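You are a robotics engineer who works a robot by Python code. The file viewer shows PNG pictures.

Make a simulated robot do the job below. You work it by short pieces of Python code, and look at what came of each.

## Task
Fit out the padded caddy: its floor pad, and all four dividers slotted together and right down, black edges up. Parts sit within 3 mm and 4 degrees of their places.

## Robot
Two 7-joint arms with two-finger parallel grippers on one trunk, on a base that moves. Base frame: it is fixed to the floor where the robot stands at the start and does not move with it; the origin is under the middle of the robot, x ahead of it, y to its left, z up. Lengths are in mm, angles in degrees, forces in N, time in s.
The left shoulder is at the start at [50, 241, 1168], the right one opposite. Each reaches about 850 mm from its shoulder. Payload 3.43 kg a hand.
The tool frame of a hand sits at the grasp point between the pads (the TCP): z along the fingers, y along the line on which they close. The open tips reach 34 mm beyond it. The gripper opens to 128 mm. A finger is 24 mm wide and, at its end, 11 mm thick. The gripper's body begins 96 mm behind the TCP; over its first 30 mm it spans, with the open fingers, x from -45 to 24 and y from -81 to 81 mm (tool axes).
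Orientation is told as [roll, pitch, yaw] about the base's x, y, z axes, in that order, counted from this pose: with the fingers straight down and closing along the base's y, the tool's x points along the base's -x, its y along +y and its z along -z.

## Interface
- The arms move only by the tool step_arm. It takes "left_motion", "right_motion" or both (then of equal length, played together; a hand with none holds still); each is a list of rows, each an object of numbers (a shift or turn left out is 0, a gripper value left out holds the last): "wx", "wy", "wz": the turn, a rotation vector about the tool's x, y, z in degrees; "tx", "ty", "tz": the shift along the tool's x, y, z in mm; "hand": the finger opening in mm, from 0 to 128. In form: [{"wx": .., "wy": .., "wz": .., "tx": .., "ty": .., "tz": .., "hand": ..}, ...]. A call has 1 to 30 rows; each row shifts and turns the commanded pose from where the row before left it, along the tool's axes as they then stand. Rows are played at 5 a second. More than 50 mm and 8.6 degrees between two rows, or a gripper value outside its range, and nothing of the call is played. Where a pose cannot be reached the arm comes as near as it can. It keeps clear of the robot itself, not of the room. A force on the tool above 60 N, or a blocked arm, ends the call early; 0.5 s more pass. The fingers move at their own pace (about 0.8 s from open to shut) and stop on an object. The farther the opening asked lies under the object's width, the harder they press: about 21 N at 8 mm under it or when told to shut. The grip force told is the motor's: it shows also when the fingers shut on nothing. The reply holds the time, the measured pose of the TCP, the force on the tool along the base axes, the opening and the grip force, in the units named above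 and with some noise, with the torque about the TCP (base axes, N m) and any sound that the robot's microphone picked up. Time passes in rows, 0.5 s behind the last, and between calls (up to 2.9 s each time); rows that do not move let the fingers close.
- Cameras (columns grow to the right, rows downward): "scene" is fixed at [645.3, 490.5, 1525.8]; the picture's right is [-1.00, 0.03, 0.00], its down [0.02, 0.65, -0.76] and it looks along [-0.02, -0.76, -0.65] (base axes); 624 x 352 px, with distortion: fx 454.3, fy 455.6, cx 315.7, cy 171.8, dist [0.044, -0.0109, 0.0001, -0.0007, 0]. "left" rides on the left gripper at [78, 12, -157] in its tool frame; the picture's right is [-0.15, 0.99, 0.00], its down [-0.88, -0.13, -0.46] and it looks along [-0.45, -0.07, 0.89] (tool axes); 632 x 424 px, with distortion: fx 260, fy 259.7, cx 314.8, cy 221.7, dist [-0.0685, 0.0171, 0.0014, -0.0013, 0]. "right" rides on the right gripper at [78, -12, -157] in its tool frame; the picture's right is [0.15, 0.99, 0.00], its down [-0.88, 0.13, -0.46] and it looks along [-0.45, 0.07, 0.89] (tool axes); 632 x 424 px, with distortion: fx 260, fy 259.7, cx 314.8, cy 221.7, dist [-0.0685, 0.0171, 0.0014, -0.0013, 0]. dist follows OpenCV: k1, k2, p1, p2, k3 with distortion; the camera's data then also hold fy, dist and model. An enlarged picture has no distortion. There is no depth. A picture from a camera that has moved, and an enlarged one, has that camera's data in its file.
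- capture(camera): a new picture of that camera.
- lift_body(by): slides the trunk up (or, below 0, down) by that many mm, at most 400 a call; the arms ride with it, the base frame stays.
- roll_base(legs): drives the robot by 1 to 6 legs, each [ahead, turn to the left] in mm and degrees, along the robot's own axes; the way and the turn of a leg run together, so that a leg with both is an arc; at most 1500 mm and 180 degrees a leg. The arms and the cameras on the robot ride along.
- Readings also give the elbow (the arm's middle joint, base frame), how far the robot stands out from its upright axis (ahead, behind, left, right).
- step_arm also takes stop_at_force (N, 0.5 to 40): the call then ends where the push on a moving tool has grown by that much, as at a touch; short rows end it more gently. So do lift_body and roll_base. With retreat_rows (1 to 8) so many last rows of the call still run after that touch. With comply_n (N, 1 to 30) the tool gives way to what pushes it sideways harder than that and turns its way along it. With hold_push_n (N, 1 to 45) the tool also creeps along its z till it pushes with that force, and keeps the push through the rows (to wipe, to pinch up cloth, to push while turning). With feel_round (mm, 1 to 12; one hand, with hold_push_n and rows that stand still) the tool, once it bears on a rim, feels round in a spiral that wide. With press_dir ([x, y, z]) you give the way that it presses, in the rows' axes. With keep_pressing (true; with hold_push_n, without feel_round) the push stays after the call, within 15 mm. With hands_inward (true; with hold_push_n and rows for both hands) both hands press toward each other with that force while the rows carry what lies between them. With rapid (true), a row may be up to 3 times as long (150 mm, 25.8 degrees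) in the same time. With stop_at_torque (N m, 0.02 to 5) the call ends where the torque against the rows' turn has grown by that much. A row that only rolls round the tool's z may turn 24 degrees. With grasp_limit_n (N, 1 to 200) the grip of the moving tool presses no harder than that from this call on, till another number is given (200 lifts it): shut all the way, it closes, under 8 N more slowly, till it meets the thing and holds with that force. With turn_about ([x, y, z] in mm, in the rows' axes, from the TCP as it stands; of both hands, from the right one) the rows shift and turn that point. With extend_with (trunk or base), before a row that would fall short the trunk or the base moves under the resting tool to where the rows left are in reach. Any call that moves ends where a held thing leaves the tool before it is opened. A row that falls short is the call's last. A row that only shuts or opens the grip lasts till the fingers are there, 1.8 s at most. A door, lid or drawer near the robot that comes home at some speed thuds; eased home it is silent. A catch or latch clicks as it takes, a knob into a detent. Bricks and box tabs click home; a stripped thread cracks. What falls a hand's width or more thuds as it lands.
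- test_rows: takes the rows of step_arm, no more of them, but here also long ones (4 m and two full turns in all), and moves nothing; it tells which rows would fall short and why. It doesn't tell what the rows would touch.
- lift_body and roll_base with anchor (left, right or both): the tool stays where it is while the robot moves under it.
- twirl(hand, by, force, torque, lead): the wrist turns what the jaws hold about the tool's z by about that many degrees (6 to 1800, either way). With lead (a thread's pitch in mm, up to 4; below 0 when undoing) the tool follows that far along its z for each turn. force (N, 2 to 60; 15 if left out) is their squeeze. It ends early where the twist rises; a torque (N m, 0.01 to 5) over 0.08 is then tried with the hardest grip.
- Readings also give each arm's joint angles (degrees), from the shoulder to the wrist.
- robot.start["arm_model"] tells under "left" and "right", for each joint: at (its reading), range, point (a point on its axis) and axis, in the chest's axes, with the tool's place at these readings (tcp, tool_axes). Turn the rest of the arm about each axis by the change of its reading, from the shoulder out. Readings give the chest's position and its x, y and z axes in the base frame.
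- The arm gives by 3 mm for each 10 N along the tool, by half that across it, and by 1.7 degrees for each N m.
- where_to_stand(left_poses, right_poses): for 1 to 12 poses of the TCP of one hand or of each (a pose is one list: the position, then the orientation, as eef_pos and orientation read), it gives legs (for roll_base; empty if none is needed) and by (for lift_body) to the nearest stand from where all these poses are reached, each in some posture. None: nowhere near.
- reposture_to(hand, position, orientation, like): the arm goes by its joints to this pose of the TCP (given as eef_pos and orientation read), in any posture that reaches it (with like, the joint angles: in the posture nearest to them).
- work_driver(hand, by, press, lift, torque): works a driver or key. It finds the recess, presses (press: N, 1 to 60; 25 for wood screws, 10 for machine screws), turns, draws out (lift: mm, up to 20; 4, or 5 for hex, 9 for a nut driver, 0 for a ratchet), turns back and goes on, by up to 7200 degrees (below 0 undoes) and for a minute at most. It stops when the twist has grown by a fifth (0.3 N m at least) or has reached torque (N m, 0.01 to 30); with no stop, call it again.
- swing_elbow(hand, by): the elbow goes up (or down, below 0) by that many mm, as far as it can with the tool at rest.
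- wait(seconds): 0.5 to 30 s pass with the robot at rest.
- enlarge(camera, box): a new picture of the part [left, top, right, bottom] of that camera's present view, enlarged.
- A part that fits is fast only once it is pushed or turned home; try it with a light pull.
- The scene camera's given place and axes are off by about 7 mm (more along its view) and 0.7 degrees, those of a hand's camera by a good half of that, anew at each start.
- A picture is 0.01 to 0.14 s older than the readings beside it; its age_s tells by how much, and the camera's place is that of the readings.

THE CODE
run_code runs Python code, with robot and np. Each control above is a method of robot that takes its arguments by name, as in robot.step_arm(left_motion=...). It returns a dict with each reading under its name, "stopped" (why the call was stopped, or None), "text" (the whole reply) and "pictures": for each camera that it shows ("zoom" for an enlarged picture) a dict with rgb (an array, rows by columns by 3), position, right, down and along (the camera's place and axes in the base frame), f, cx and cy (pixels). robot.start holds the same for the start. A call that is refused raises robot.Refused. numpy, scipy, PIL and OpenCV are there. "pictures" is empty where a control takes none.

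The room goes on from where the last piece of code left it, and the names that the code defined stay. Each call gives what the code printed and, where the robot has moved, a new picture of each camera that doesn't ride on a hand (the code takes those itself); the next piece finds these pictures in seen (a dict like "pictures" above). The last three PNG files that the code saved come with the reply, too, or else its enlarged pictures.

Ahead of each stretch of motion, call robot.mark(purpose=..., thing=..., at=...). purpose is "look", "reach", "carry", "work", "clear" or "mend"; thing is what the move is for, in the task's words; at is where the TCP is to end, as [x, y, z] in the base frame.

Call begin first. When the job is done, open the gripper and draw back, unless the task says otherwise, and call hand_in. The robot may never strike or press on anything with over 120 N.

Request:
begin()

```text
The code runs in /workdir/runs/start0.
clock: 0.0
left_eef_pos: [437.2, 57.1, 1195.2]
left_orientation: [0.0, -0.1, 0.1]
left_contact_force: [0.9, 0.4, -0.8]
left_moment: [-0.02, -0.02, 0.04]
left_width: 127.9
left_grip_force: 0.1
left_joint angles: [127.7, 16.1, -95.3, 76.8, -55.6, 103.1, -116.8]
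left_elbow: [291.7, 308.9, 1353.8]
right_eef_pos: [255.9, -165.5, 1186.2]
right_orientation: [0.1, 0.0, -0.1]
right_contact_force: [-0.2, -0.3, -0.3]
right_moment: [-0.01, 0.03, 0.02]
right_width: 128.0
right_grip_force: 0.1
right_joint angles: [115.6, 41.0, -60.7, 120.8, -45.7, 115.2, -84.5]
right_elbow: [265.7, -431.8, 1283.6]
trunk travel left (down, up): [-339.0, 62.0]
robot x, y, heading: [-0.9, 0.2, -0.1]
stands out: [483.0, 280.0, 371.0, 501.0]
chest position: [0.1, 0.0, 1167.5]
chest axes: [[1.0, 0.0, 0.0], [0.0, 1.0, 0.0], [0.0, 0.0, 1.0]]
at 0 s; pictures: scene
```

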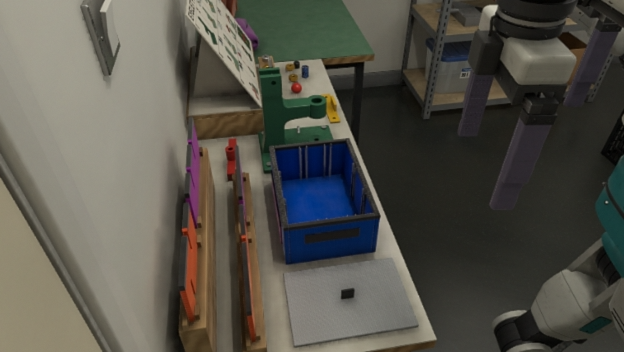

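```python
from PIL import Image
import cv2
print(robot.start.keys())
print(robot.start['arm_model'])
for c in ['scene','left','right']:
    r=robot.capture(camera=c)
    p=r['pictures'][c]
    print(c,{k:v for k,v in p.items() if k!='rgb'})
    Image.fromarray(p['rgb']).resize((p['rgb'].shape[1]*2,p['rgb'].shape[0]*2),Image.LANCZOS).save(c+'.png')
print(r['text'])
```

```text
dict_keys(['stopped', 'text', 'clock', 'left_eef_pos', 'left_orientation', 'left_contact_force', 'left_moment', 'left_width', 'left_grip_force', 'left_joint angles', 'left_elbow', 'right_eef_pos', 'right_orientation', 'right_contact_force', 'right_moment', 'right_width', 'right_grip_force', 'right_joint angles', 'right_elbow', 'trunk travel left (down, up)', 'robot x, y, heading', 'stands out', 'chest position', 'chest axes', 'pictures', 'arm_model'])
{'left': {'at': [127.7, 16.08, -95.27, 76.81, -55.61, 103.1, -116.81], 'range': [[-66.0, 170.0], [-23.0, 147.0], [-147.0, 147.0], [2.0, 144.0], [-164.0, 164.0], [-115.0, 115.0], [-172.0, 172.0]], 'point': [[50.0, 176.8, 0.0], [50.0, 241.2, 0.0], [120.7, 266.9, 54.6], [291.2, 307.9, 184.1], [347.0, 234.3, 216.9], [436.9, 57.1, 263.4], [436.9, 57.1, 208.4]], 'axis': [[0.0, -1.0, 0.0], [-0.6115, 0.0, 0.7912], [-0.7603, -0.277, -0.5876], [0.5888, 0.0882, -0.8034], [-0.4406, 0.8684, -0.2276], [0.8918, 0.4525, 0.0002], [-0.0006, 0.0008, 1.0]], 'slides': [False, False, False, False, False, False, False], 'tcp': [437.0, 56.9, 27.4], 'tool_axes': [[-1.0, -0.0016, -0.0006], [-0.0016, 1.0, -0.0008], [0.0006, -0.0008, -1.0]]}, 'right': {'at': [115.61, 41.04, -60.69, 120.77, -45.66, 115.16, -84.54], 'range': [[-66.0, 170.0], [-23.0, 147.0], [-147.0, 147.0], [2.0, 144.0], [-164.0, 164.0], [-115.0, 115.0], [-172.0, 172.0]], 'point': [[50.0, -176.7, 0.0], [50.0, -241.1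, 0.0], [113.2, -302.2, 30.3], [266.9, -431.6, 114.8], [273.5, -349.6, 168.3], [255.9, -165.8, 255.1], [255.9, -165.8, 200.1]], 'axis': [[0.0, -1.0, 0.0], [0.4322, 0.0, -0.9018], [0.6801, -0.6566, 0.326], [-0.6668, -0.3692, 0.6473], [-0.0861, 0.901, 0.4252], [-0.9955, -0.0952, 0.0001], [-0.0001, 0.0, -1.0]], 'slides': [False, False, False, False, False, False, False], 'tcp': [255.9, -165.8, 19.1], 'tool_axes': [[-1.0, 0.0001, 0.0001], [0.0001, 1.0, 0.0], [-0.0001, 0.0, -1.0]]}}
scene {'position': array([ 645.3,  490.5, 1525.8]), 'right': array([-0.9997,  0.0256,  0.    ]), 'down': array([ 0.0167,  0.6516, -0.7584]), 'along': array([-0.0194, -0.7581, -0.6518]), 'f': 454.3, 'cx': 315.7, 'cy': 171.8, 'fy': 455.6, 'dist': array([ 0.044 , -0.0109,  0.0001, -0.0007,  0.    ]), 'model': 'radial', 'age_s': 0.084}
left {'position': array([ 359.3,   69.4, 1353. ]), 'right': array([0.1453, 0.9894, 0.0013]), 'down': array([ 0.8804, -0.1298,  0.456 ]), 'along': array([ 0.4514, -0.0651, -0.89  ]), 'f': 260.0, 'cx': 314.8, 'cy': 221.7, 'fy': 259.7, 'dist': array([-0.0685,  0.0171,  0.0014, -0.0013,  0.    ]), 'model': 'radial', 'age_s': 0.096}
right {'position': array([ 178.7, -177. , 1343.5]), 'right': array([-1.456e-01,  9.893e-01, -6.000e-04]), 'down': array([0.8805, 0.13  , 0.4561]), 'along': array([ 0.4513,  0.0659, -0.89  ]), 'f': 260.0, 'cx': 314.8, 'cy': 221.7, 'fy': 259.7, 'dist': array([-0.0685,  0.0171,  0.0014, -0.0013,  0.    ]), 'model': 'radial', 'age_s': 0.075}
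taken
at 0 s; pictures: scene.png, left.png, right.png
```

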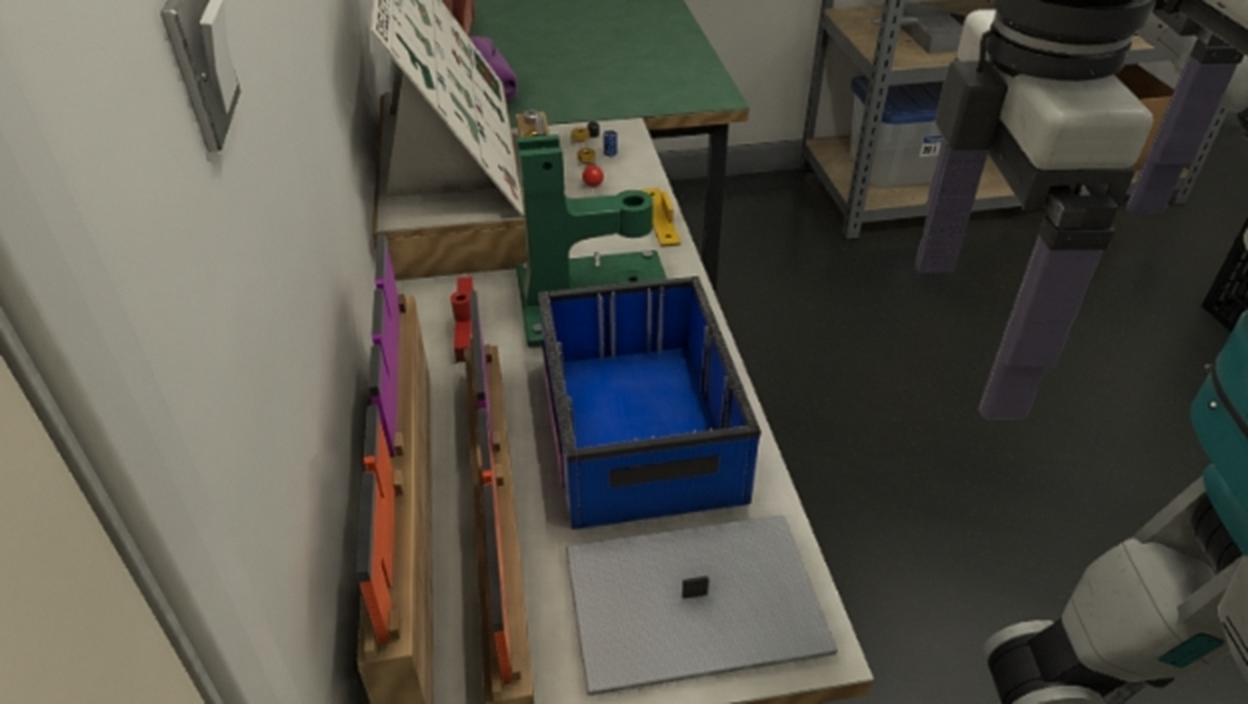

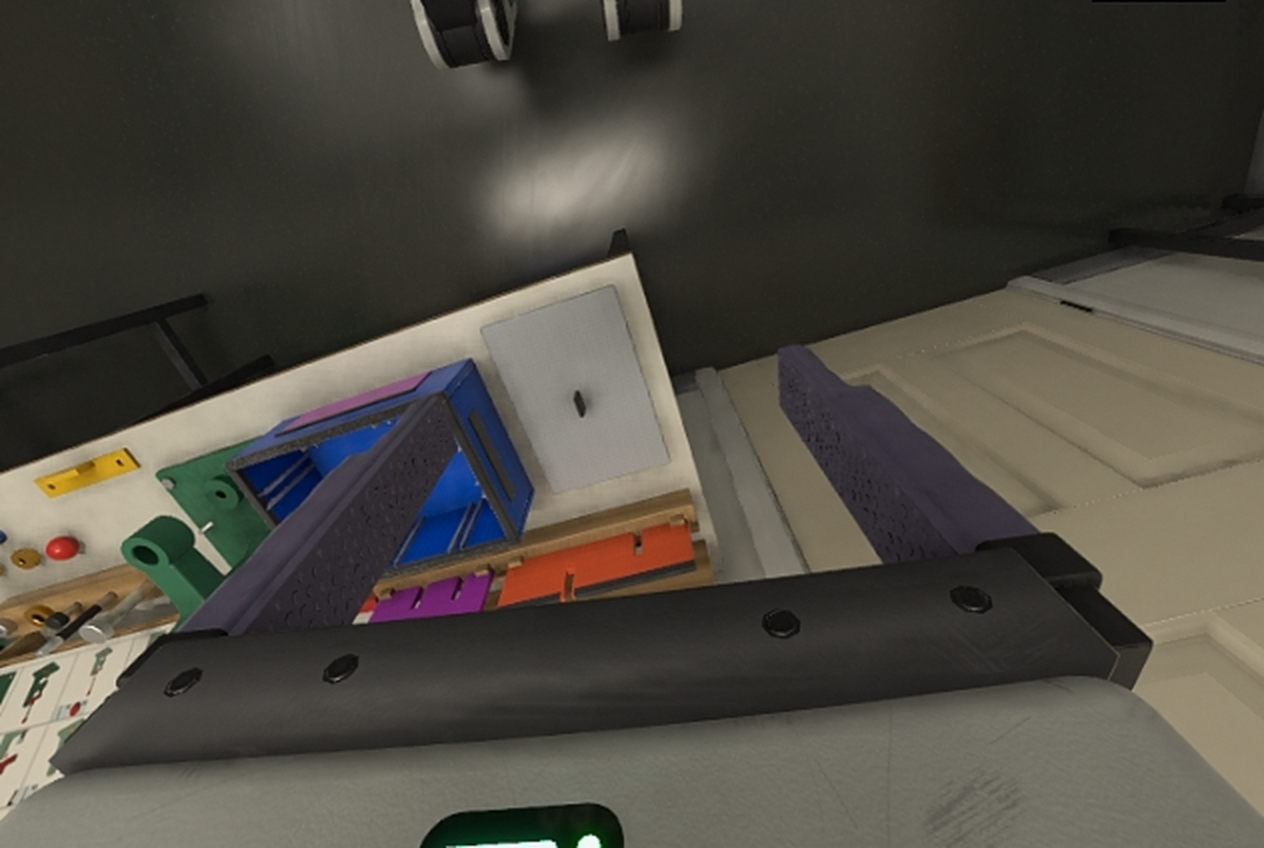

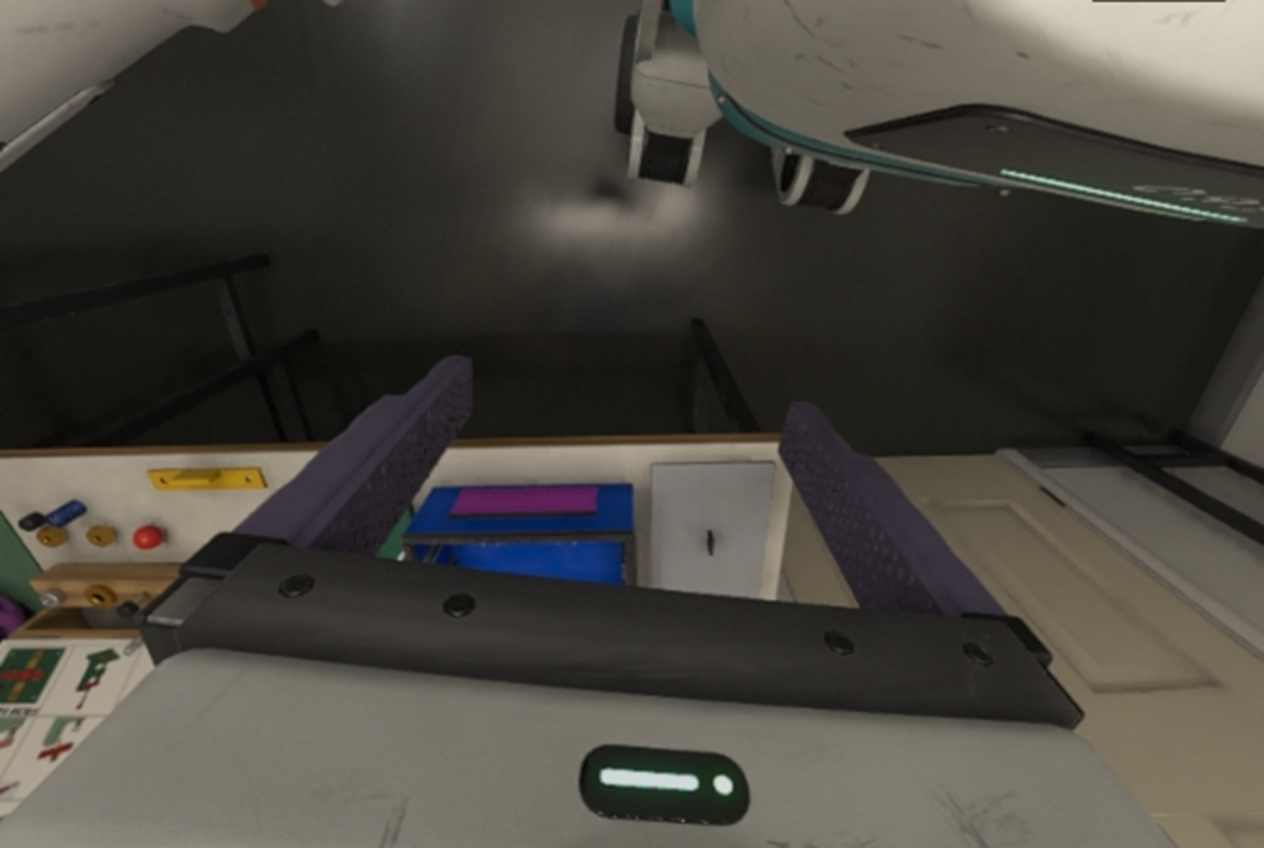

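```python
Z={}
def zoom(cam,box,name):
    r=robot.enlarge(camera=cam,box=box)
    p=r['pictures']['zoom']
    Z[name]=p
    Image.fromarray(p['rgb']).save(name+'.png')
    print(name,p['rgb'].shape,{k:v for k,v in p.items() if k!='rgb'})
    return p
zoom('scene',[255,125,395,275],'s_caddy')
zoom('scene',[165,110,285,240],'s_rack_far')
zoom('scene',[160,190,300,352],'s_rack_near')
```

```text
s_caddy (350, 624, 3) {'position': array([ 645.3,  490.5, 1525.8]), 'right': array([-0.9997,  0.0256,  0.    ]), 'down': array([ 0.0167,  0.6516, -0.7584]), 'along': array([-0.0194, -0.7581, -0.6518]), 'f': 1065.6, 'cx': 290.0, 'cy': 109.3, 'age_s': 0.084}
s_rack_far (350, 624, 3) {'position': array([ 645.3,  490.5, 1525.8]), 'right': array([-0.9997,  0.0256,  0.    ]), 'down': array([ 0.0167,  0.6516, -0.7584]), 'along': array([-0.0194, -0.7581, -0.6518]), 'f': 1228.4, 'cx': 555.9, 'cy': 166.5, 'age_s': 0.084}
s_rack_near (350, 624, 3) {'position': array([ 645.3,  490.5, 1525.8]), 'right': array([-0.9997,  0.0256,  0.    ]), 'down': array([ 0.0167,  0.6516, -0.7584]), 'along': array([-0.0194, -0.7581, -0.6518]), 'f': 992.0, 'cx': 497.8, 'cy': -39.6, 'age_s': 0.084}
at 0 s; pictures: s_caddy.png, s_rack_far.png, s_rack_near.png
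```

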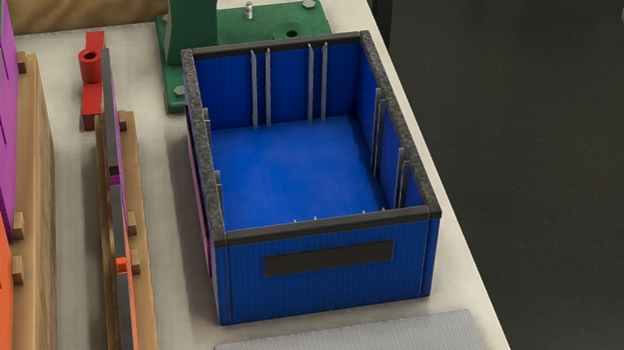

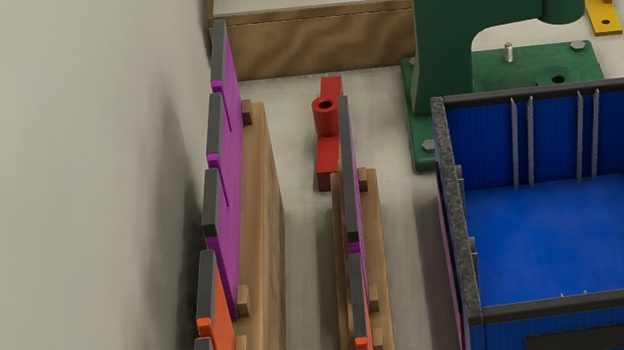

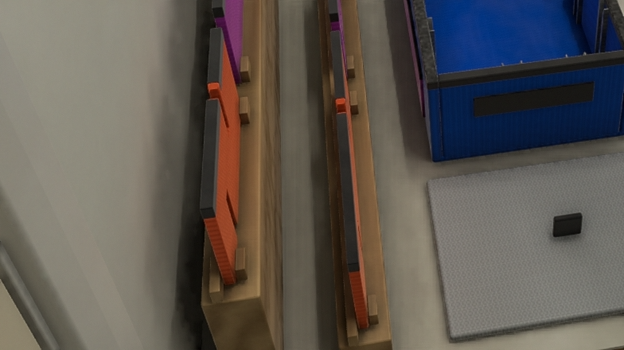

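```python
zoom('left',[170,235,370,320],'l_rack')
zoom('left',[100,165,280,310],'l_caddy')
zoom('left',[225,125,355,255],'l_pad')
```

```text
l_rack (421, 632, 3) {'position': array([ 359.3,   69.4, 1353. ]), 'right': array([0.1453, 0.9894, 0.0013]), 'down': array([ 0.8804, -0.1298,  0.456 ]), 'along': array([ 0.4514, -0.0651, -0.89  ]), 'f': 803.7, 'cx': 459.0, 'cy': 34.0, 'age_s': 0.096}
l_caddy (421, 632, 3) {'position': array([ 359.3,   69.4, 1353. ]), 'right': array([0.1453, 0.9894, 0.0013]), 'down': array([ 0.8804, -0.1298,  0.456 ]), 'along': array([ 0.4514, -0.0651, -0.89  ]), 'f': 722.1, 'cx': 675.7, 'cy': 165.3, 'age_s': 0.096}
l_pad (421, 632, 3) {'position': array([ 359.3,   69.4, 1353. ]), 'right': array([0.1453, 0.9894, 0.0013]), 'down': array([ 0.8804, -0.1298,  0.456 ]), 'along': array([ 0.4514, -0.0651, -0.89  ]), 'f': 828.9, 'cx': 396.5, 'cy': 314.2, 'age_s': 0.096}
at 0 s; pictures: l_rack.png, l_caddy.png, l_pad.png
```

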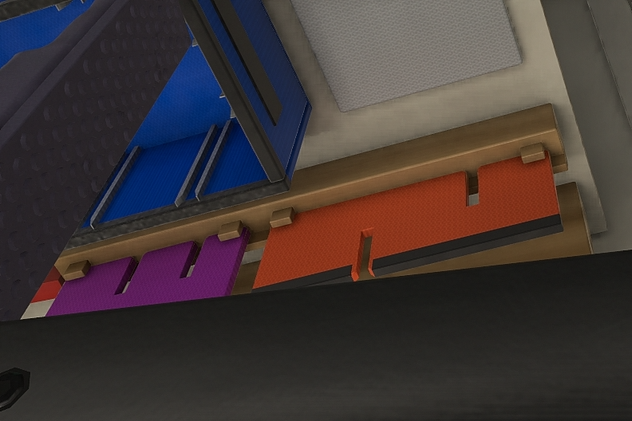

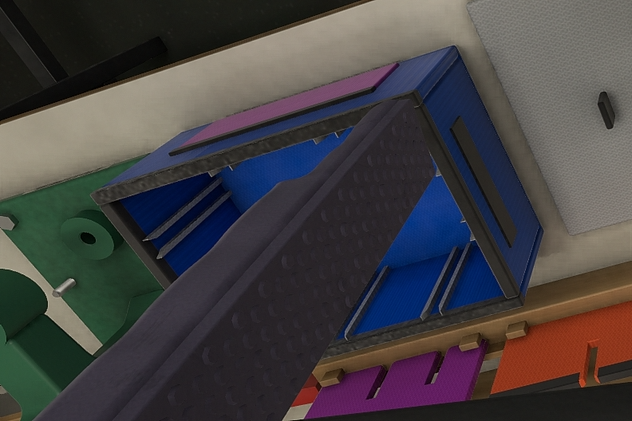

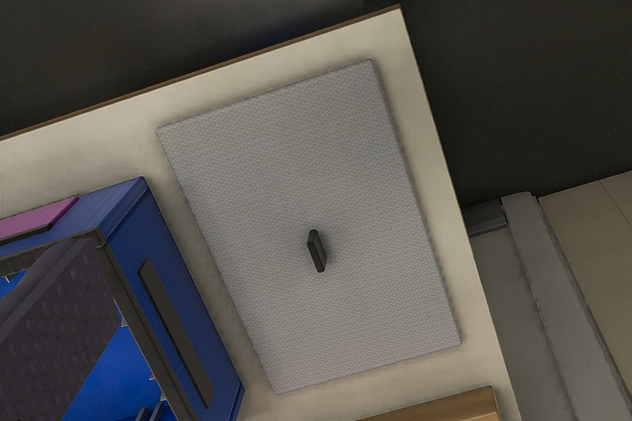

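```python
from scipy.spatial.transform import Rotation as Rot
from scipy.optimize import least_squares
def ray(p,uv):
    u,v=uv
    fx=p['f'];fy=p.get('fy',fx)
    if 'dist' in p and p['dist'] is not None:
        K=np.array([[fx,0,p['cx']],[0,fy,p['cy']],[0,0,1]])
        x,y=cv2.undistortPoints(np.array([[[u,v]]],float),K,np.array(p['dist'],float))[0,0]
    else:
        x=(u-p['cx'])/fx;y=(v-p['cy'])/fy
    d=x*p['right']+y*p['down']+p['along']
    return np.array(p['position'],float),d/np.linalg.norm(d)
def proj(p,X):
    X=np.atleast_2d(X)-p['position']
    R=np.array([p['right'],p['down'],p['along']])
    c=X@R.T
    fx=p['f'];fy=p.get('fy',fx)
    K=np.array([[fx,0,p['cx']],[0,fy,p['cy']],[0,0,1]])
    d=np.array(p['dist'],float) if 'dist' in p else np.zeros(5)
    return cv2.projectPoints(c.astype(float),np.zeros(3),np.zeros(3),K,d)[0][:,0]
def tri(*obs):
    A=np.zeros((3,3));b=np.zeros(3);rs=[]
    for p,uv in obs:
        o,d=ray(p,uv);M=np.eye(3)-np.outer(d,d);A+=M;b+=M@o;rs.append((o,M))
    X=np.linalg.solve(A,b)
    return X.round(1),[round(float(np.linalg.norm(M@(X-o))),1) for o,M in rs]
def onz(p,uv,z):
    o,d=ray(p,uv);return (o+d*(z-o[2])/d[2]).round(1)
P0={c:robot.capture(camera=c)['pictures'][c] for c in ['scene','left','right']}
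S,L,R_=P0['scene'],P0['left'],P0['right']
h=lambda u,v:((u-0.5)/2,(v-0.5)/2)
print('pad corners')
print(tri((S,h(836,651)),(Z['l_pad'],(371,59)),(R_,h(773,462))))
print(tri((S,h(784,516)),(Z['l_pad'],(156,128)),(R_,h(651,464))))
print(tri((S,h(567,545)),(Z['l_pad'],(276,393))))
print(tri((S,h(588,692)),(Z['l_pad'],(461,344))))
print('table corner',tri((S,h(873,680)),(Z['l_pad'],(400,8))))
print('tab',tri((S,h(695,578)),(Z['l_pad'],(317,250))))
print('caddy top corners')
print(tri((Z['s_caddy'],(441,208)),(Z['l_caddy'],(416,92)),(R_,h(634,535))))
print(tri((Z['s_caddy'],(368,31)),(Z['l_caddy'],(92,196)),(R_,h(403,537))))
print(tri((Z['s_caddy'],(214,238)),(Z['l_caddy'],(522,305))))
print('bottom',tri((Z['s_caddy'],(430,295)),(Z['l_caddy'],(455,45)),(R_,h(633,484))))
zoom('scene',[270,245,440,352],'s_pad')
zoom('right',[190,210,400,310],'r_caddy')
```

```text
pad corners
(array([455.9,  44.1, 783. ]), [9.1, 5.4, 5.6])
(array([ 478.7, -106.6,  787.9]), [9.7, 7.5, 4.7])
(array([699.3, -74.6, 783.8]), [6.1, 6.1])
(array([677.5,  78.4, 780.2]), [6.7, 6.7])
table corner (array([424.2,  66.3, 765.9]), [6.8, 6.8])
tab (array([575.7, -17.1, 802.6]), [3.9, 3.9])
caddy top corners
(array([ 508.7, -123.7,  896.4]), [7.4, 5.3, 3.2])
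(array([ 547.8, -368.5,  900.8]), [9.7, 9.7, 1.3])
(array([694.7, -99.2, 889.9]), [6.0, 6.0])
bottom (array([ 509.9, -124.3,  788.5]), [10.2, 7.9, 4.6])
s_pad (350, 624, 3) {'position': array([ 645.3,  490.5, 1525.8]), 'right': array([-0.9997,  0.0256,  0.    ]), 'down': array([ 0.0167,  0.6516, -0.7584]), 'along': array([-0.0194, -0.7581, -0.6518]), 'f': 1504.0, 'cx': 182.3, 'cy': -240.7, 'age_s': 0.084}
r_caddy (421, 632, 3) {'position': array([ 178.7, -177. , 1343.5]), 'right': array([-1.456e-01,  9.893e-01, -6.000e-04]), 'down': array([0.8805, 0.13  , 0.4561]), 'along': array([ 0.4513,  0.0659, -0.89  ]), 'f': 768.5, 'cx': 376.0, 'cy': 95.1, 'age_s': 0.075}
at 0 s; pictures: s_pad.png, r_caddy.png
```

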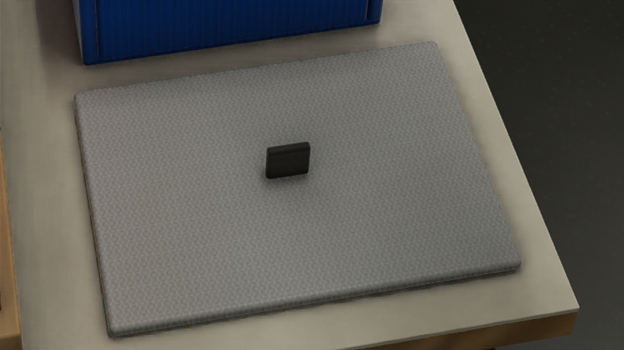

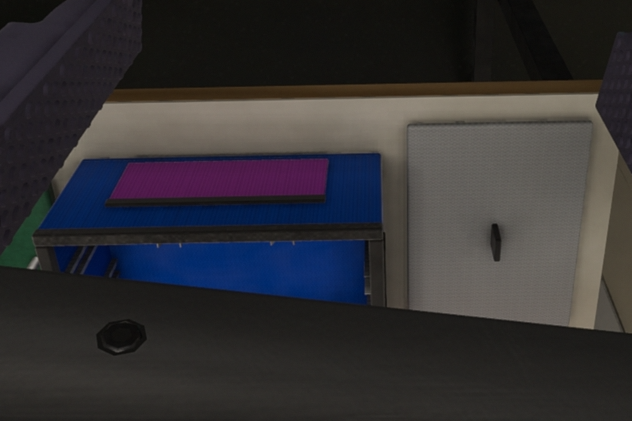

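```python
def big(cam,box,name,s=2):
    r=robot.enlarge(camera=cam,box=box)
    p=r['pictures']['zoom'];Z[name]=p
    im=Image.fromarray(p['rgb']);im.resize((im.width*s,im.height*s),Image.BICUBIC).save(name+'.png')
    return p
big('scene',[90,240,290,352],'s_a')
big('scene',[130,170,290,260],'s_b')
big('scene',[40,0,340,170],'s_c')
```

```text
at 0 s; pictures: s_a.png, s_b.png, s_c.png
```

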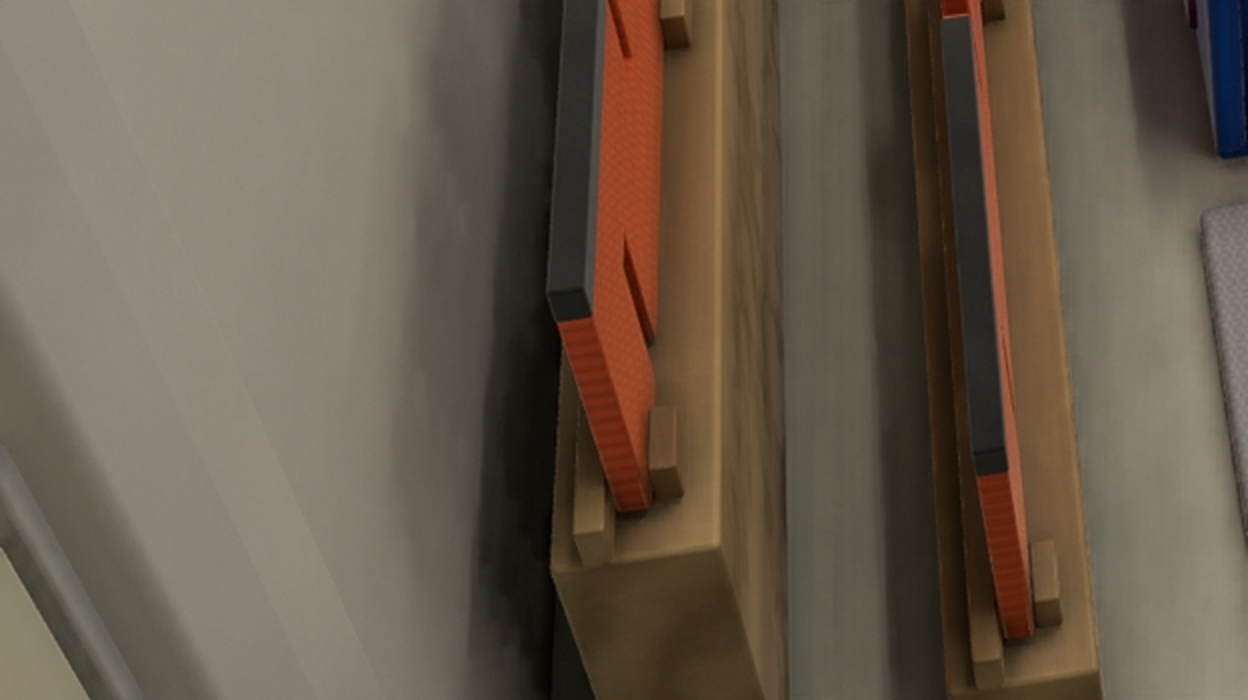

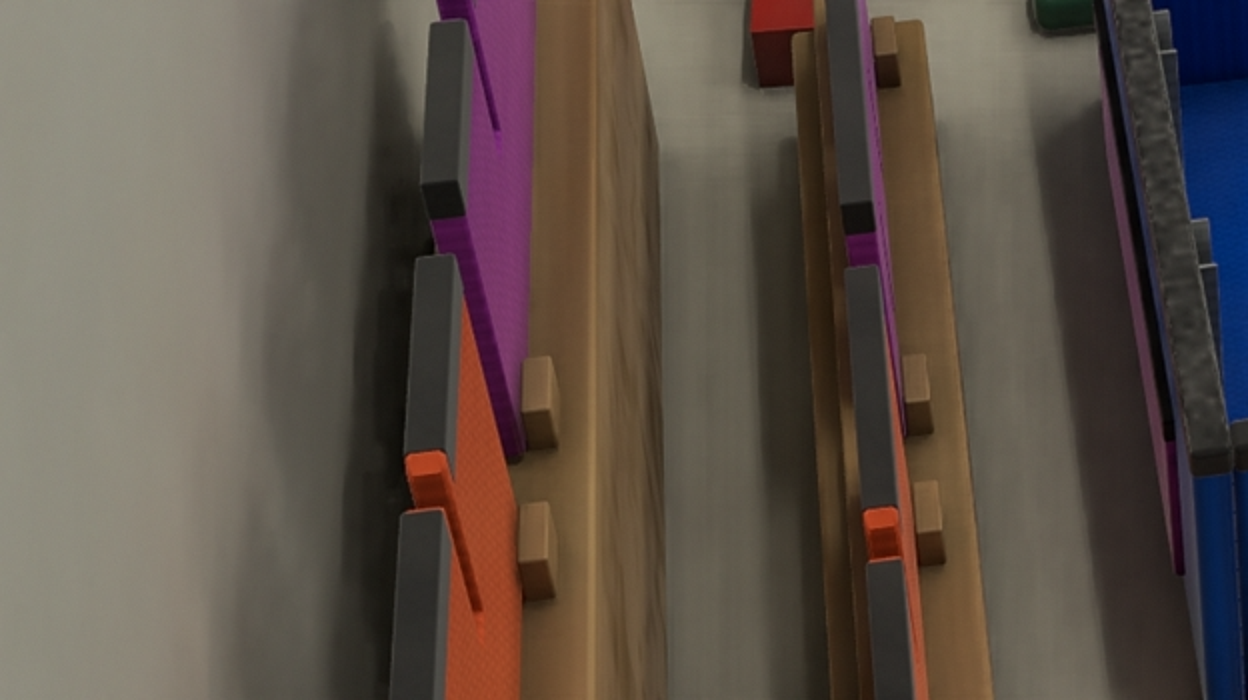

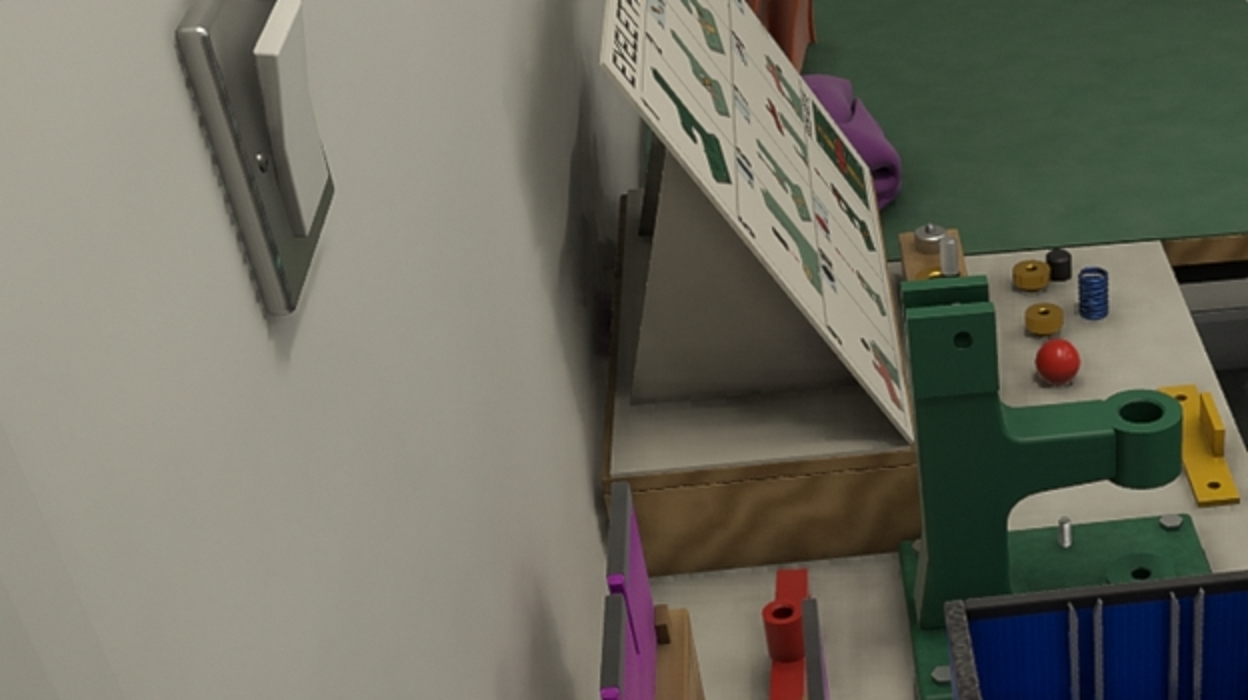

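```python
TH=np.radians(8.5)
U=np.array([np.cos(TH),np.sin(TH),0]);V=np.array([-np.sin(TH),np.cos(TH),0])
def T(X):X=np.array(X,float);return np.array([X@U,X@V,X[2]]).round(1)
def B(t):return t[0]*U+t[1]*V+np.array([0,0,t[2]])
def onu(p,uv,u0):
    o,d=ray(p,uv);return o+d*(u0-o@U)/(d@U)
def onv(p,uv,u0):
    o,d=ray(p,uv);return o+d*(u0-o@V)/(d@V)
zt=775
print('table corner',T(onz(S,h(873,680),zt)),T(onz(S,h(643,119),zt)))
print('far block foot',T(onz(Z['s_a'],h(785,600),zt)),T(onz(Z['s_b'],h(660,150),zt)))
uf=T(onz(Z['s_a'],h(785,600),zt))[0]
c=onu(Z['s_a'],h(720,545),uf);print('block top corner',T(c))
print('block top back',T(onz(Z['s_a'],h(552,570),c[2])))
b=onz(Z['s_a'],h(632,510),c[2]);print('far orange bottom',T(b))
t=onv(Z['s_a'],h(567,290),T(b)[1]);print('far orange top',T(t))
for n,pp,uv in [('fo slot a','s_b',(422,512)),('fo slot b','s_b',(425,452)),('fo end','s_b',(436,256)),('fp start','s_b',(440,182)),('fp s1','s_b',(448,22)),('fp end','s_c',(620,484))]:
    print(n,T(onz(Z[pp],h(*uv),t[2])))
print('near orange top',tri((Z['s_a'],h(988,451)),(Z['l_rack'],(562,229))),T(tri((Z['s_a'],h(988,451)),(Z['l_rack'],(562,229)))[0]))
print('near orange bottom',T(tri((Z['s_a'],h(1030,636)),(Z['l_rack'],(549,152)))[0]))
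for n,pp,uv in [('no start','s_a',(988,451)),('no slot a','s_b',(885,562)),('no slot b','s_b',(880,508)),('no end','s_b',(862,267)),('np start','s_b',(856,202)),('np end','s_c',(810,602))]:
    print(n,T(onz(Z[pp],h(*uv),885)))
print('wall foot',T(onz(L,h(675,378),0)),T(onz(L,h(760,357),0)),T(onz(L,h(1000,290),0)),T(onz(R_,h(900,457),0)),T(onz(R_,h(1060,449),0)))
for uw in [880,900,930]:
    print('switch',T(onu(Z['s_c'],h(275,315),uw)),T(onu(Z['s_c'],h(180,35),uw)),T(onu(Z['s_c'],h(320,185),uw)))
print('press top',tri((S,h(635,200)),(L,h(144,553))))
zoom('left',[300,130,480,300],'l_wall')
```

```text
table corner [428.4  12.6 775. ] [  434.4 -1068.5   775. ]
far block foot [811.  -61.6 775. ] [ 810.7 -449.2  775. ]
block top corner [811.   -9.6 890.7]
block top back [851.1  -9.9 890.7]
far orange bottom [832.4 -23.  890.7]
far orange top [831.1 -23.  981.6]
fo slot a [ 831.4 -117.7  981.6]
fo slot b [ 831.6 -134.3  981.6]
fo end [ 831.6 -192.4  981.6]
fp start [ 831.6 -216.3  981.6]
fp s1 [ 831.9 -271.7  981.6]
fp end [ 832.3 -453.6  981.6]
near orange top (array([742.2,  90.9, 908.6]), [6.9, 6.9]) [747.5 -19.8 908.6]
near orange bottom [744.9 -19.5 820. ]
no start [745.1 -28.1 885. ]
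no slot a [ 745.2 -173.1  885. ]
no slot b [ 745.5 -190.2  885. ]
no end [ 745.6 -272.8  885. ]
np start [ 745.9 -297.2  885. ]
np end [ 745.9 -465.5  885. ]
wall foot [870.3  -6.4   0. ] [878.2 230.3   0. ] [875.6 880.9   0. ] [884.1 605.8   0. ] [ 857.2 1108.5    0. ]
switch [ 880.  -160.2 1242.8] [ 880.  -158.8 1329.1] [ 880.  -250.9 1242.8]
switch [ 900.  -225.2 1209.3] [ 900.  -223.6 1305.9] [ 900.  -326.6 1209.3]
switch [ 930.  -322.6 1159.2] [ 930.  -320.8 1271. ] [ 930.  -440.1 1159.2]
press top (array([ 618.4, -479.4,  935.5]), [7.8, 7.8])
l_wall (421, 632, 3) {'position': array([ 359.3,   69.4, 1353. ]), 'right': array([0.1453, 0.9894, 0.0013]), 'down': array([ 0.8804, -0.1298,  0.456 ]), 'along': array([ 0.4514, -0.0651, -0.89  ]), 'f': 621.1, 'cx': 128.7, 'cy': 228.0, 'age_s': 0.096}
at 0 s; pictures: l_wall.png
```

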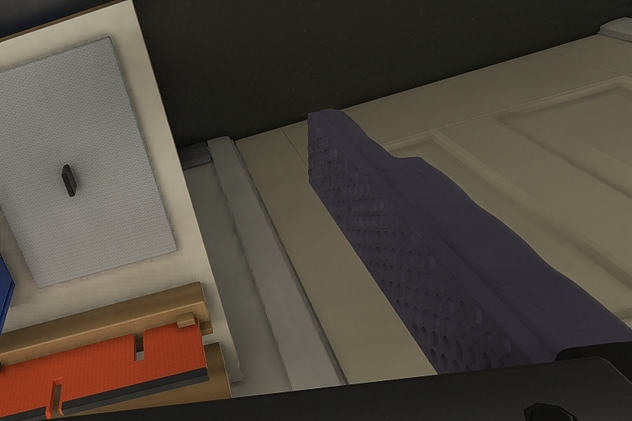

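```python
def Rtool(o):
    return Rot.from_euler('xyz',o,degrees=True).as_matrix()@np.diag([-1.,1,-1])
st=robot.start
def totool(p,uv,pos,o):
    O,d=ray(p,uv);Rm=Rtool(o)
    return Rm.T@(O-np.array(pos)),Rm.T@d
for n,uv in [('rail L low',(120,690)),('rail L up',(50,765)),('rail R low',(1025,550)),('rail R up',(1120,655)),('rail R 2',(1152,643)),('carrier R',(1100,573)),('carrier R2',(1058,535)),('body R',(1140,690)),('body L',(20,795))]:
    O,d=totool(L,h(*uv),st['left_eef_pos'],st['left_orientation'])
    print(n,[(O+d*(x-O[0])/d[0]).round(0) for x in (12,18,24)])
print('table back corner',T(onz(Z['l_wall'],(240,381),780)),'front',T(onz(Z['l_pad'],(400,8),780)))
print('skirt',T(onz(Z['l_wall'],(177,148),0)),T(onz(Z['l_wall'],(206,141),0)),T(onz(Z['l_wall'],(228,136),0)),T(onz(Z['l_wall'],(236,139),0)))
big('scene',[420,0,624,215],'s_grip')
big('left',[325,170,385,215],'l_skirt')
big('left',[315,235,395,300],'l_back')
```

```text
rail L low [array([ 12., -91., -99.]), array([  18.,  -81., -104.]), array([  24.,  -72., -110.])]
rail L up [array([  12.,  -90., -112.]), array([  18.,  -80., -117.]), array([  24.,  -71., -121.])]
rail R low [array([ 12.,  73., -89.]), array([ 18.,  67., -95.]), array([  24.,   62., -101.])]
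rail R up [array([  12.,   71., -111.]), array([  18.,   66., -116.]), array([  24.,   60., -120.])]
rail R 2 [array([  12.,   76., -110.]), array([  18.,   71., -114.]), array([  24.,   65., -119.])]
carrier R [array([ 12.,  80., -96.]), array([  18.,   74., -102.]), array([  24.,   68., -108.])]
carrier R2 [array([ 12.,  80., -86.]), array([ 18.,  74., -93.]), array([ 24.,  68., -99.])]
body R [array([  12.,   69., -117.]), array([  18.,   64., -120.]), array([  24.,   59., -124.])]
body L [array([  12.,  -89., -117.]), array([  18.,  -80., -120.]), array([  24.,  -71., -124.])]
table back corner [880.4  -1.7 780. ] front [432.4  -1.5 780. ]
skirt [864.4 -17.9   0. ] [867.3  49.9   0. ] [870.2 100.6   0. ] [882.5 116.5   0. ]
at 0 s; pictures: s_grip.png, l_skirt.png, l_back.png
```

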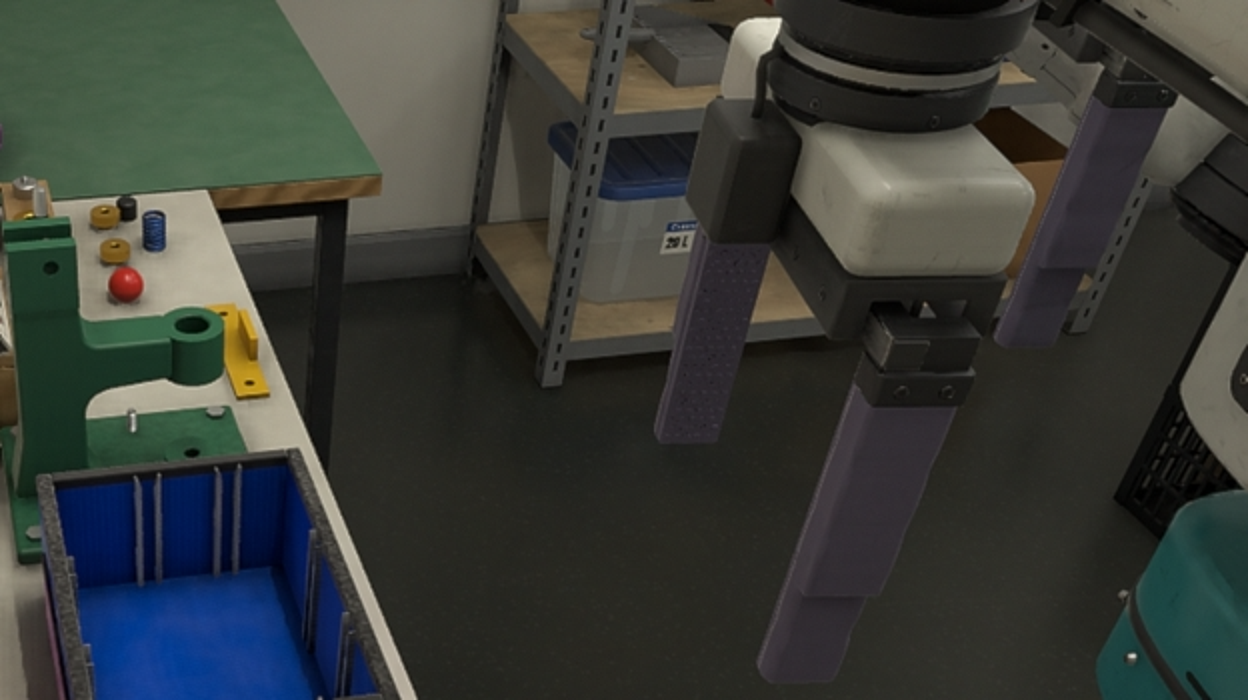

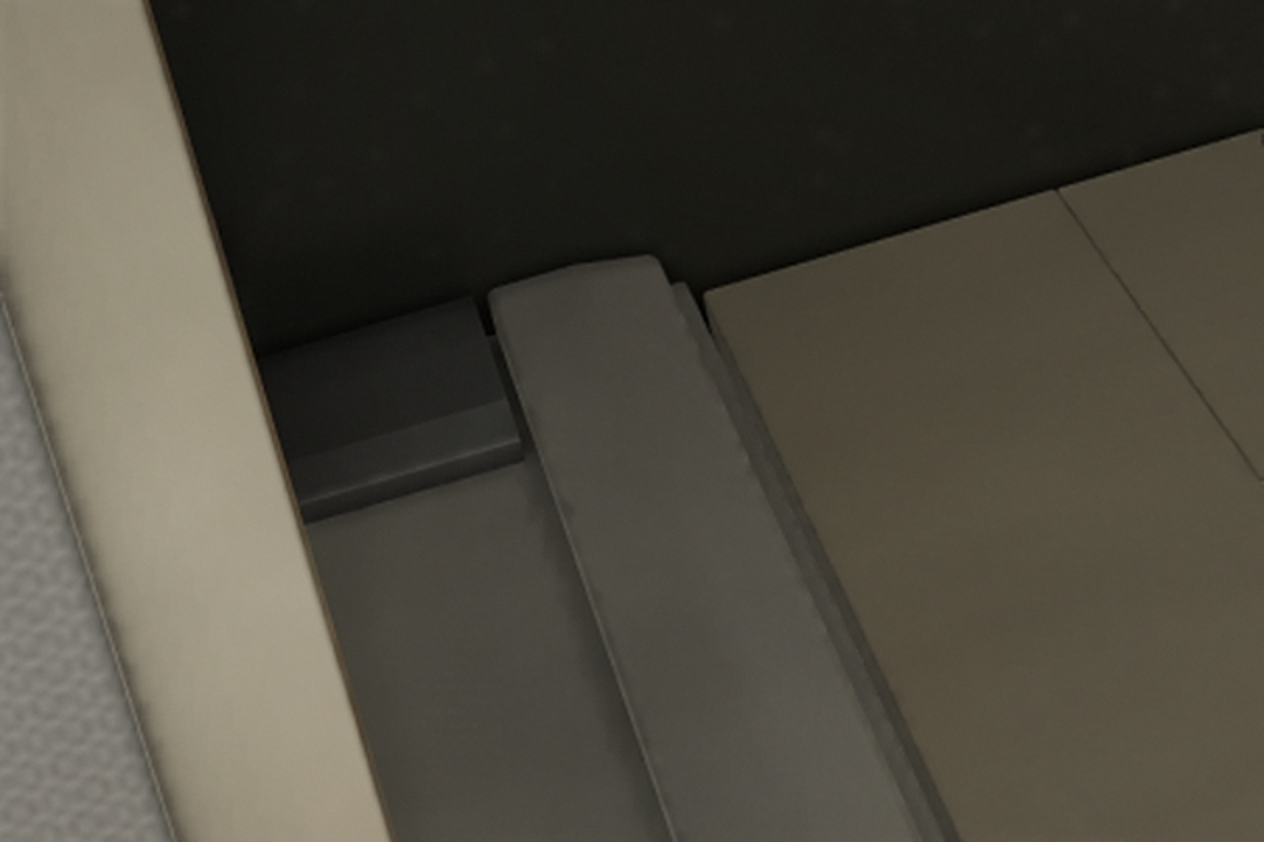

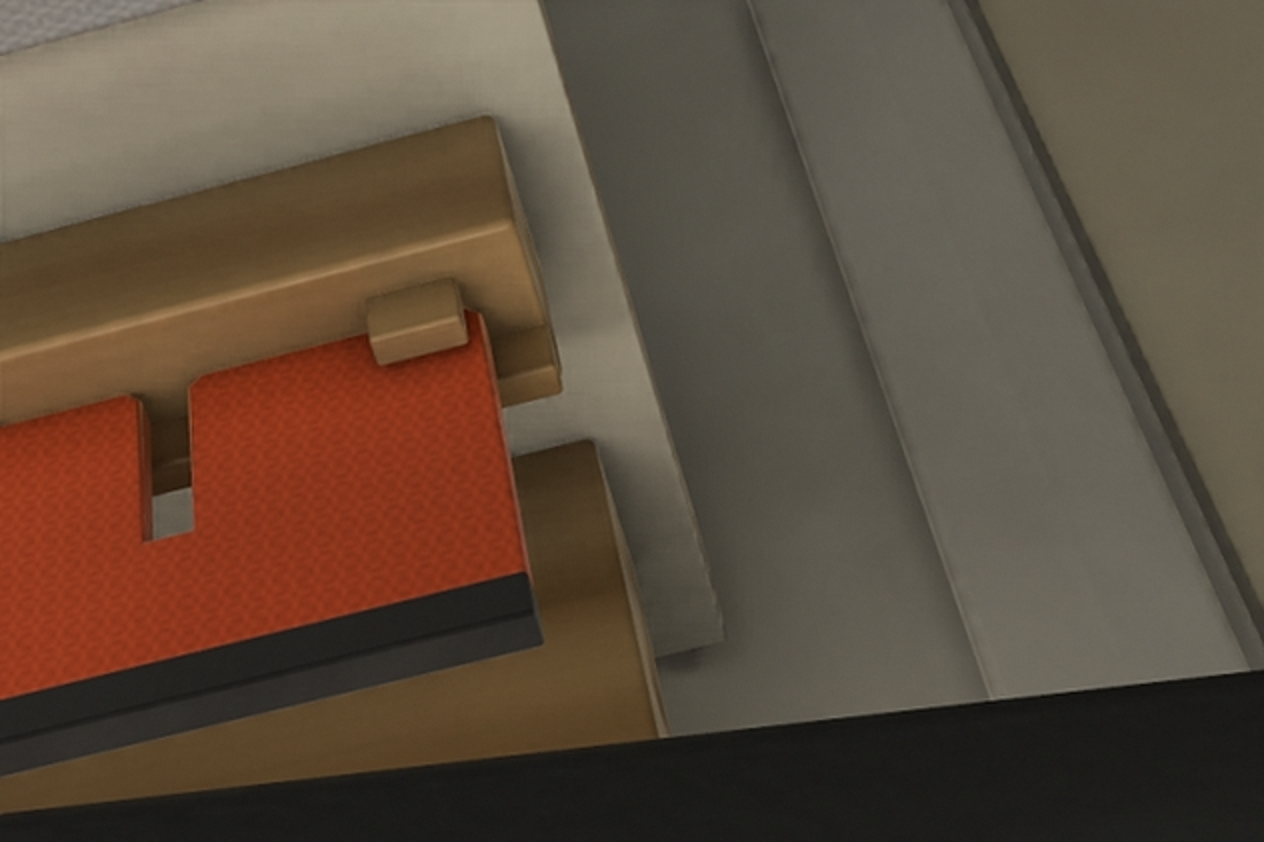

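```python
for n,p,uv,z in [('wheel R front',R_,(660,185),50),('wheel R out',R_,(630,175),50),('wheel L front',R_,(820,212),50),('wheel L out',R_,(865,190),50),('drive wheel out',R_,(617,80),100),('L: wheel R',L,(470,65),50),('L: wheel L',L,(640,37),50),('leg foot',R_,(697,320),0),('L leg foot',L,(620,230),0),('other table',R_,(265,258),0),('other',R_,(315,333),0)]:
    X=onz(p,h(*uv),z);print(n,X,T(X))
def pose(t,yaw,roll=0,pitch=0):return [float(x) for x in B(t)]+[roll,pitch,yaw]
for hand in ['left','right']:
  for yy in (98.5,-81.5):
    ps=[pose((567,-102,825),8.5),pose((580,-322,830),yy),pose((580,-322,1030),yy),pose((580,-322,1030),8.5),pose((836,-330,990),yy),pose((836,-105,990),yy),pose((820,-105,1050),yy),pose((747,-138,920),yy),pose((747,-360,920),yy)]
    r=robot.where_to_stand(**{hand+'_poses':ps});print(hand,yy,r['text'])
big('right',[250,0,470,230],'r_base')
big('scene',[440,160,624,352],'s_base')
```

```text
wheel R front [ 173.3 -110.    50. ] [ 155.1 -134.4   50. ]
wheel R out [ 162.8 -180.    50. ] [ 134.4 -202.1   50. ]
wheel L front [171.  266.7  50. ] [208.5 238.5  50. ]
wheel L out [107.6 356.4  50. ] [159.1 336.6  50. ]
drive wheel out [  -8.5 -231.5  100. ] [ -42.6 -227.7  100. ]
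L: wheel R [  80.3 -228.3   50. ] [  45.7 -237.7   50. ]
L: wheel L [ 85.6 132.9  50. ] [104.3 118.8  50. ]
leg foot [475.8  41.9   0. ] [476.8 -28.9   0. ]
L leg foot [461.   31.6   0. ] [460.6 -36.9   0. ]
other table [  469.2 -1068.6     0. ] [  306.1 -1126.2     0. ]
other [ 651.4 -960.5    0. ] [  502.3 -1046.2     0. ]
left 98.5 legs: [[0.0, -51.3], [480.2, 0.0], [0.0, 36.3]]
by: 0.0
left -81.5 legs: [[0.0, -51.3], [480.2, 0.0], [0.0, 36.3]]
by: 0.0
right 98.5 legs: [[0.0, -26.6], [167.7, 0.0], [0.0, 86.6]]
by: 0.0
right -81.5 legs: [[0.0, -26.6], [167.7, 0.0], [0.0, 86.6]]
by: 0.0
at 0 s; pictures: scene, r_base.png, s_base.png
```

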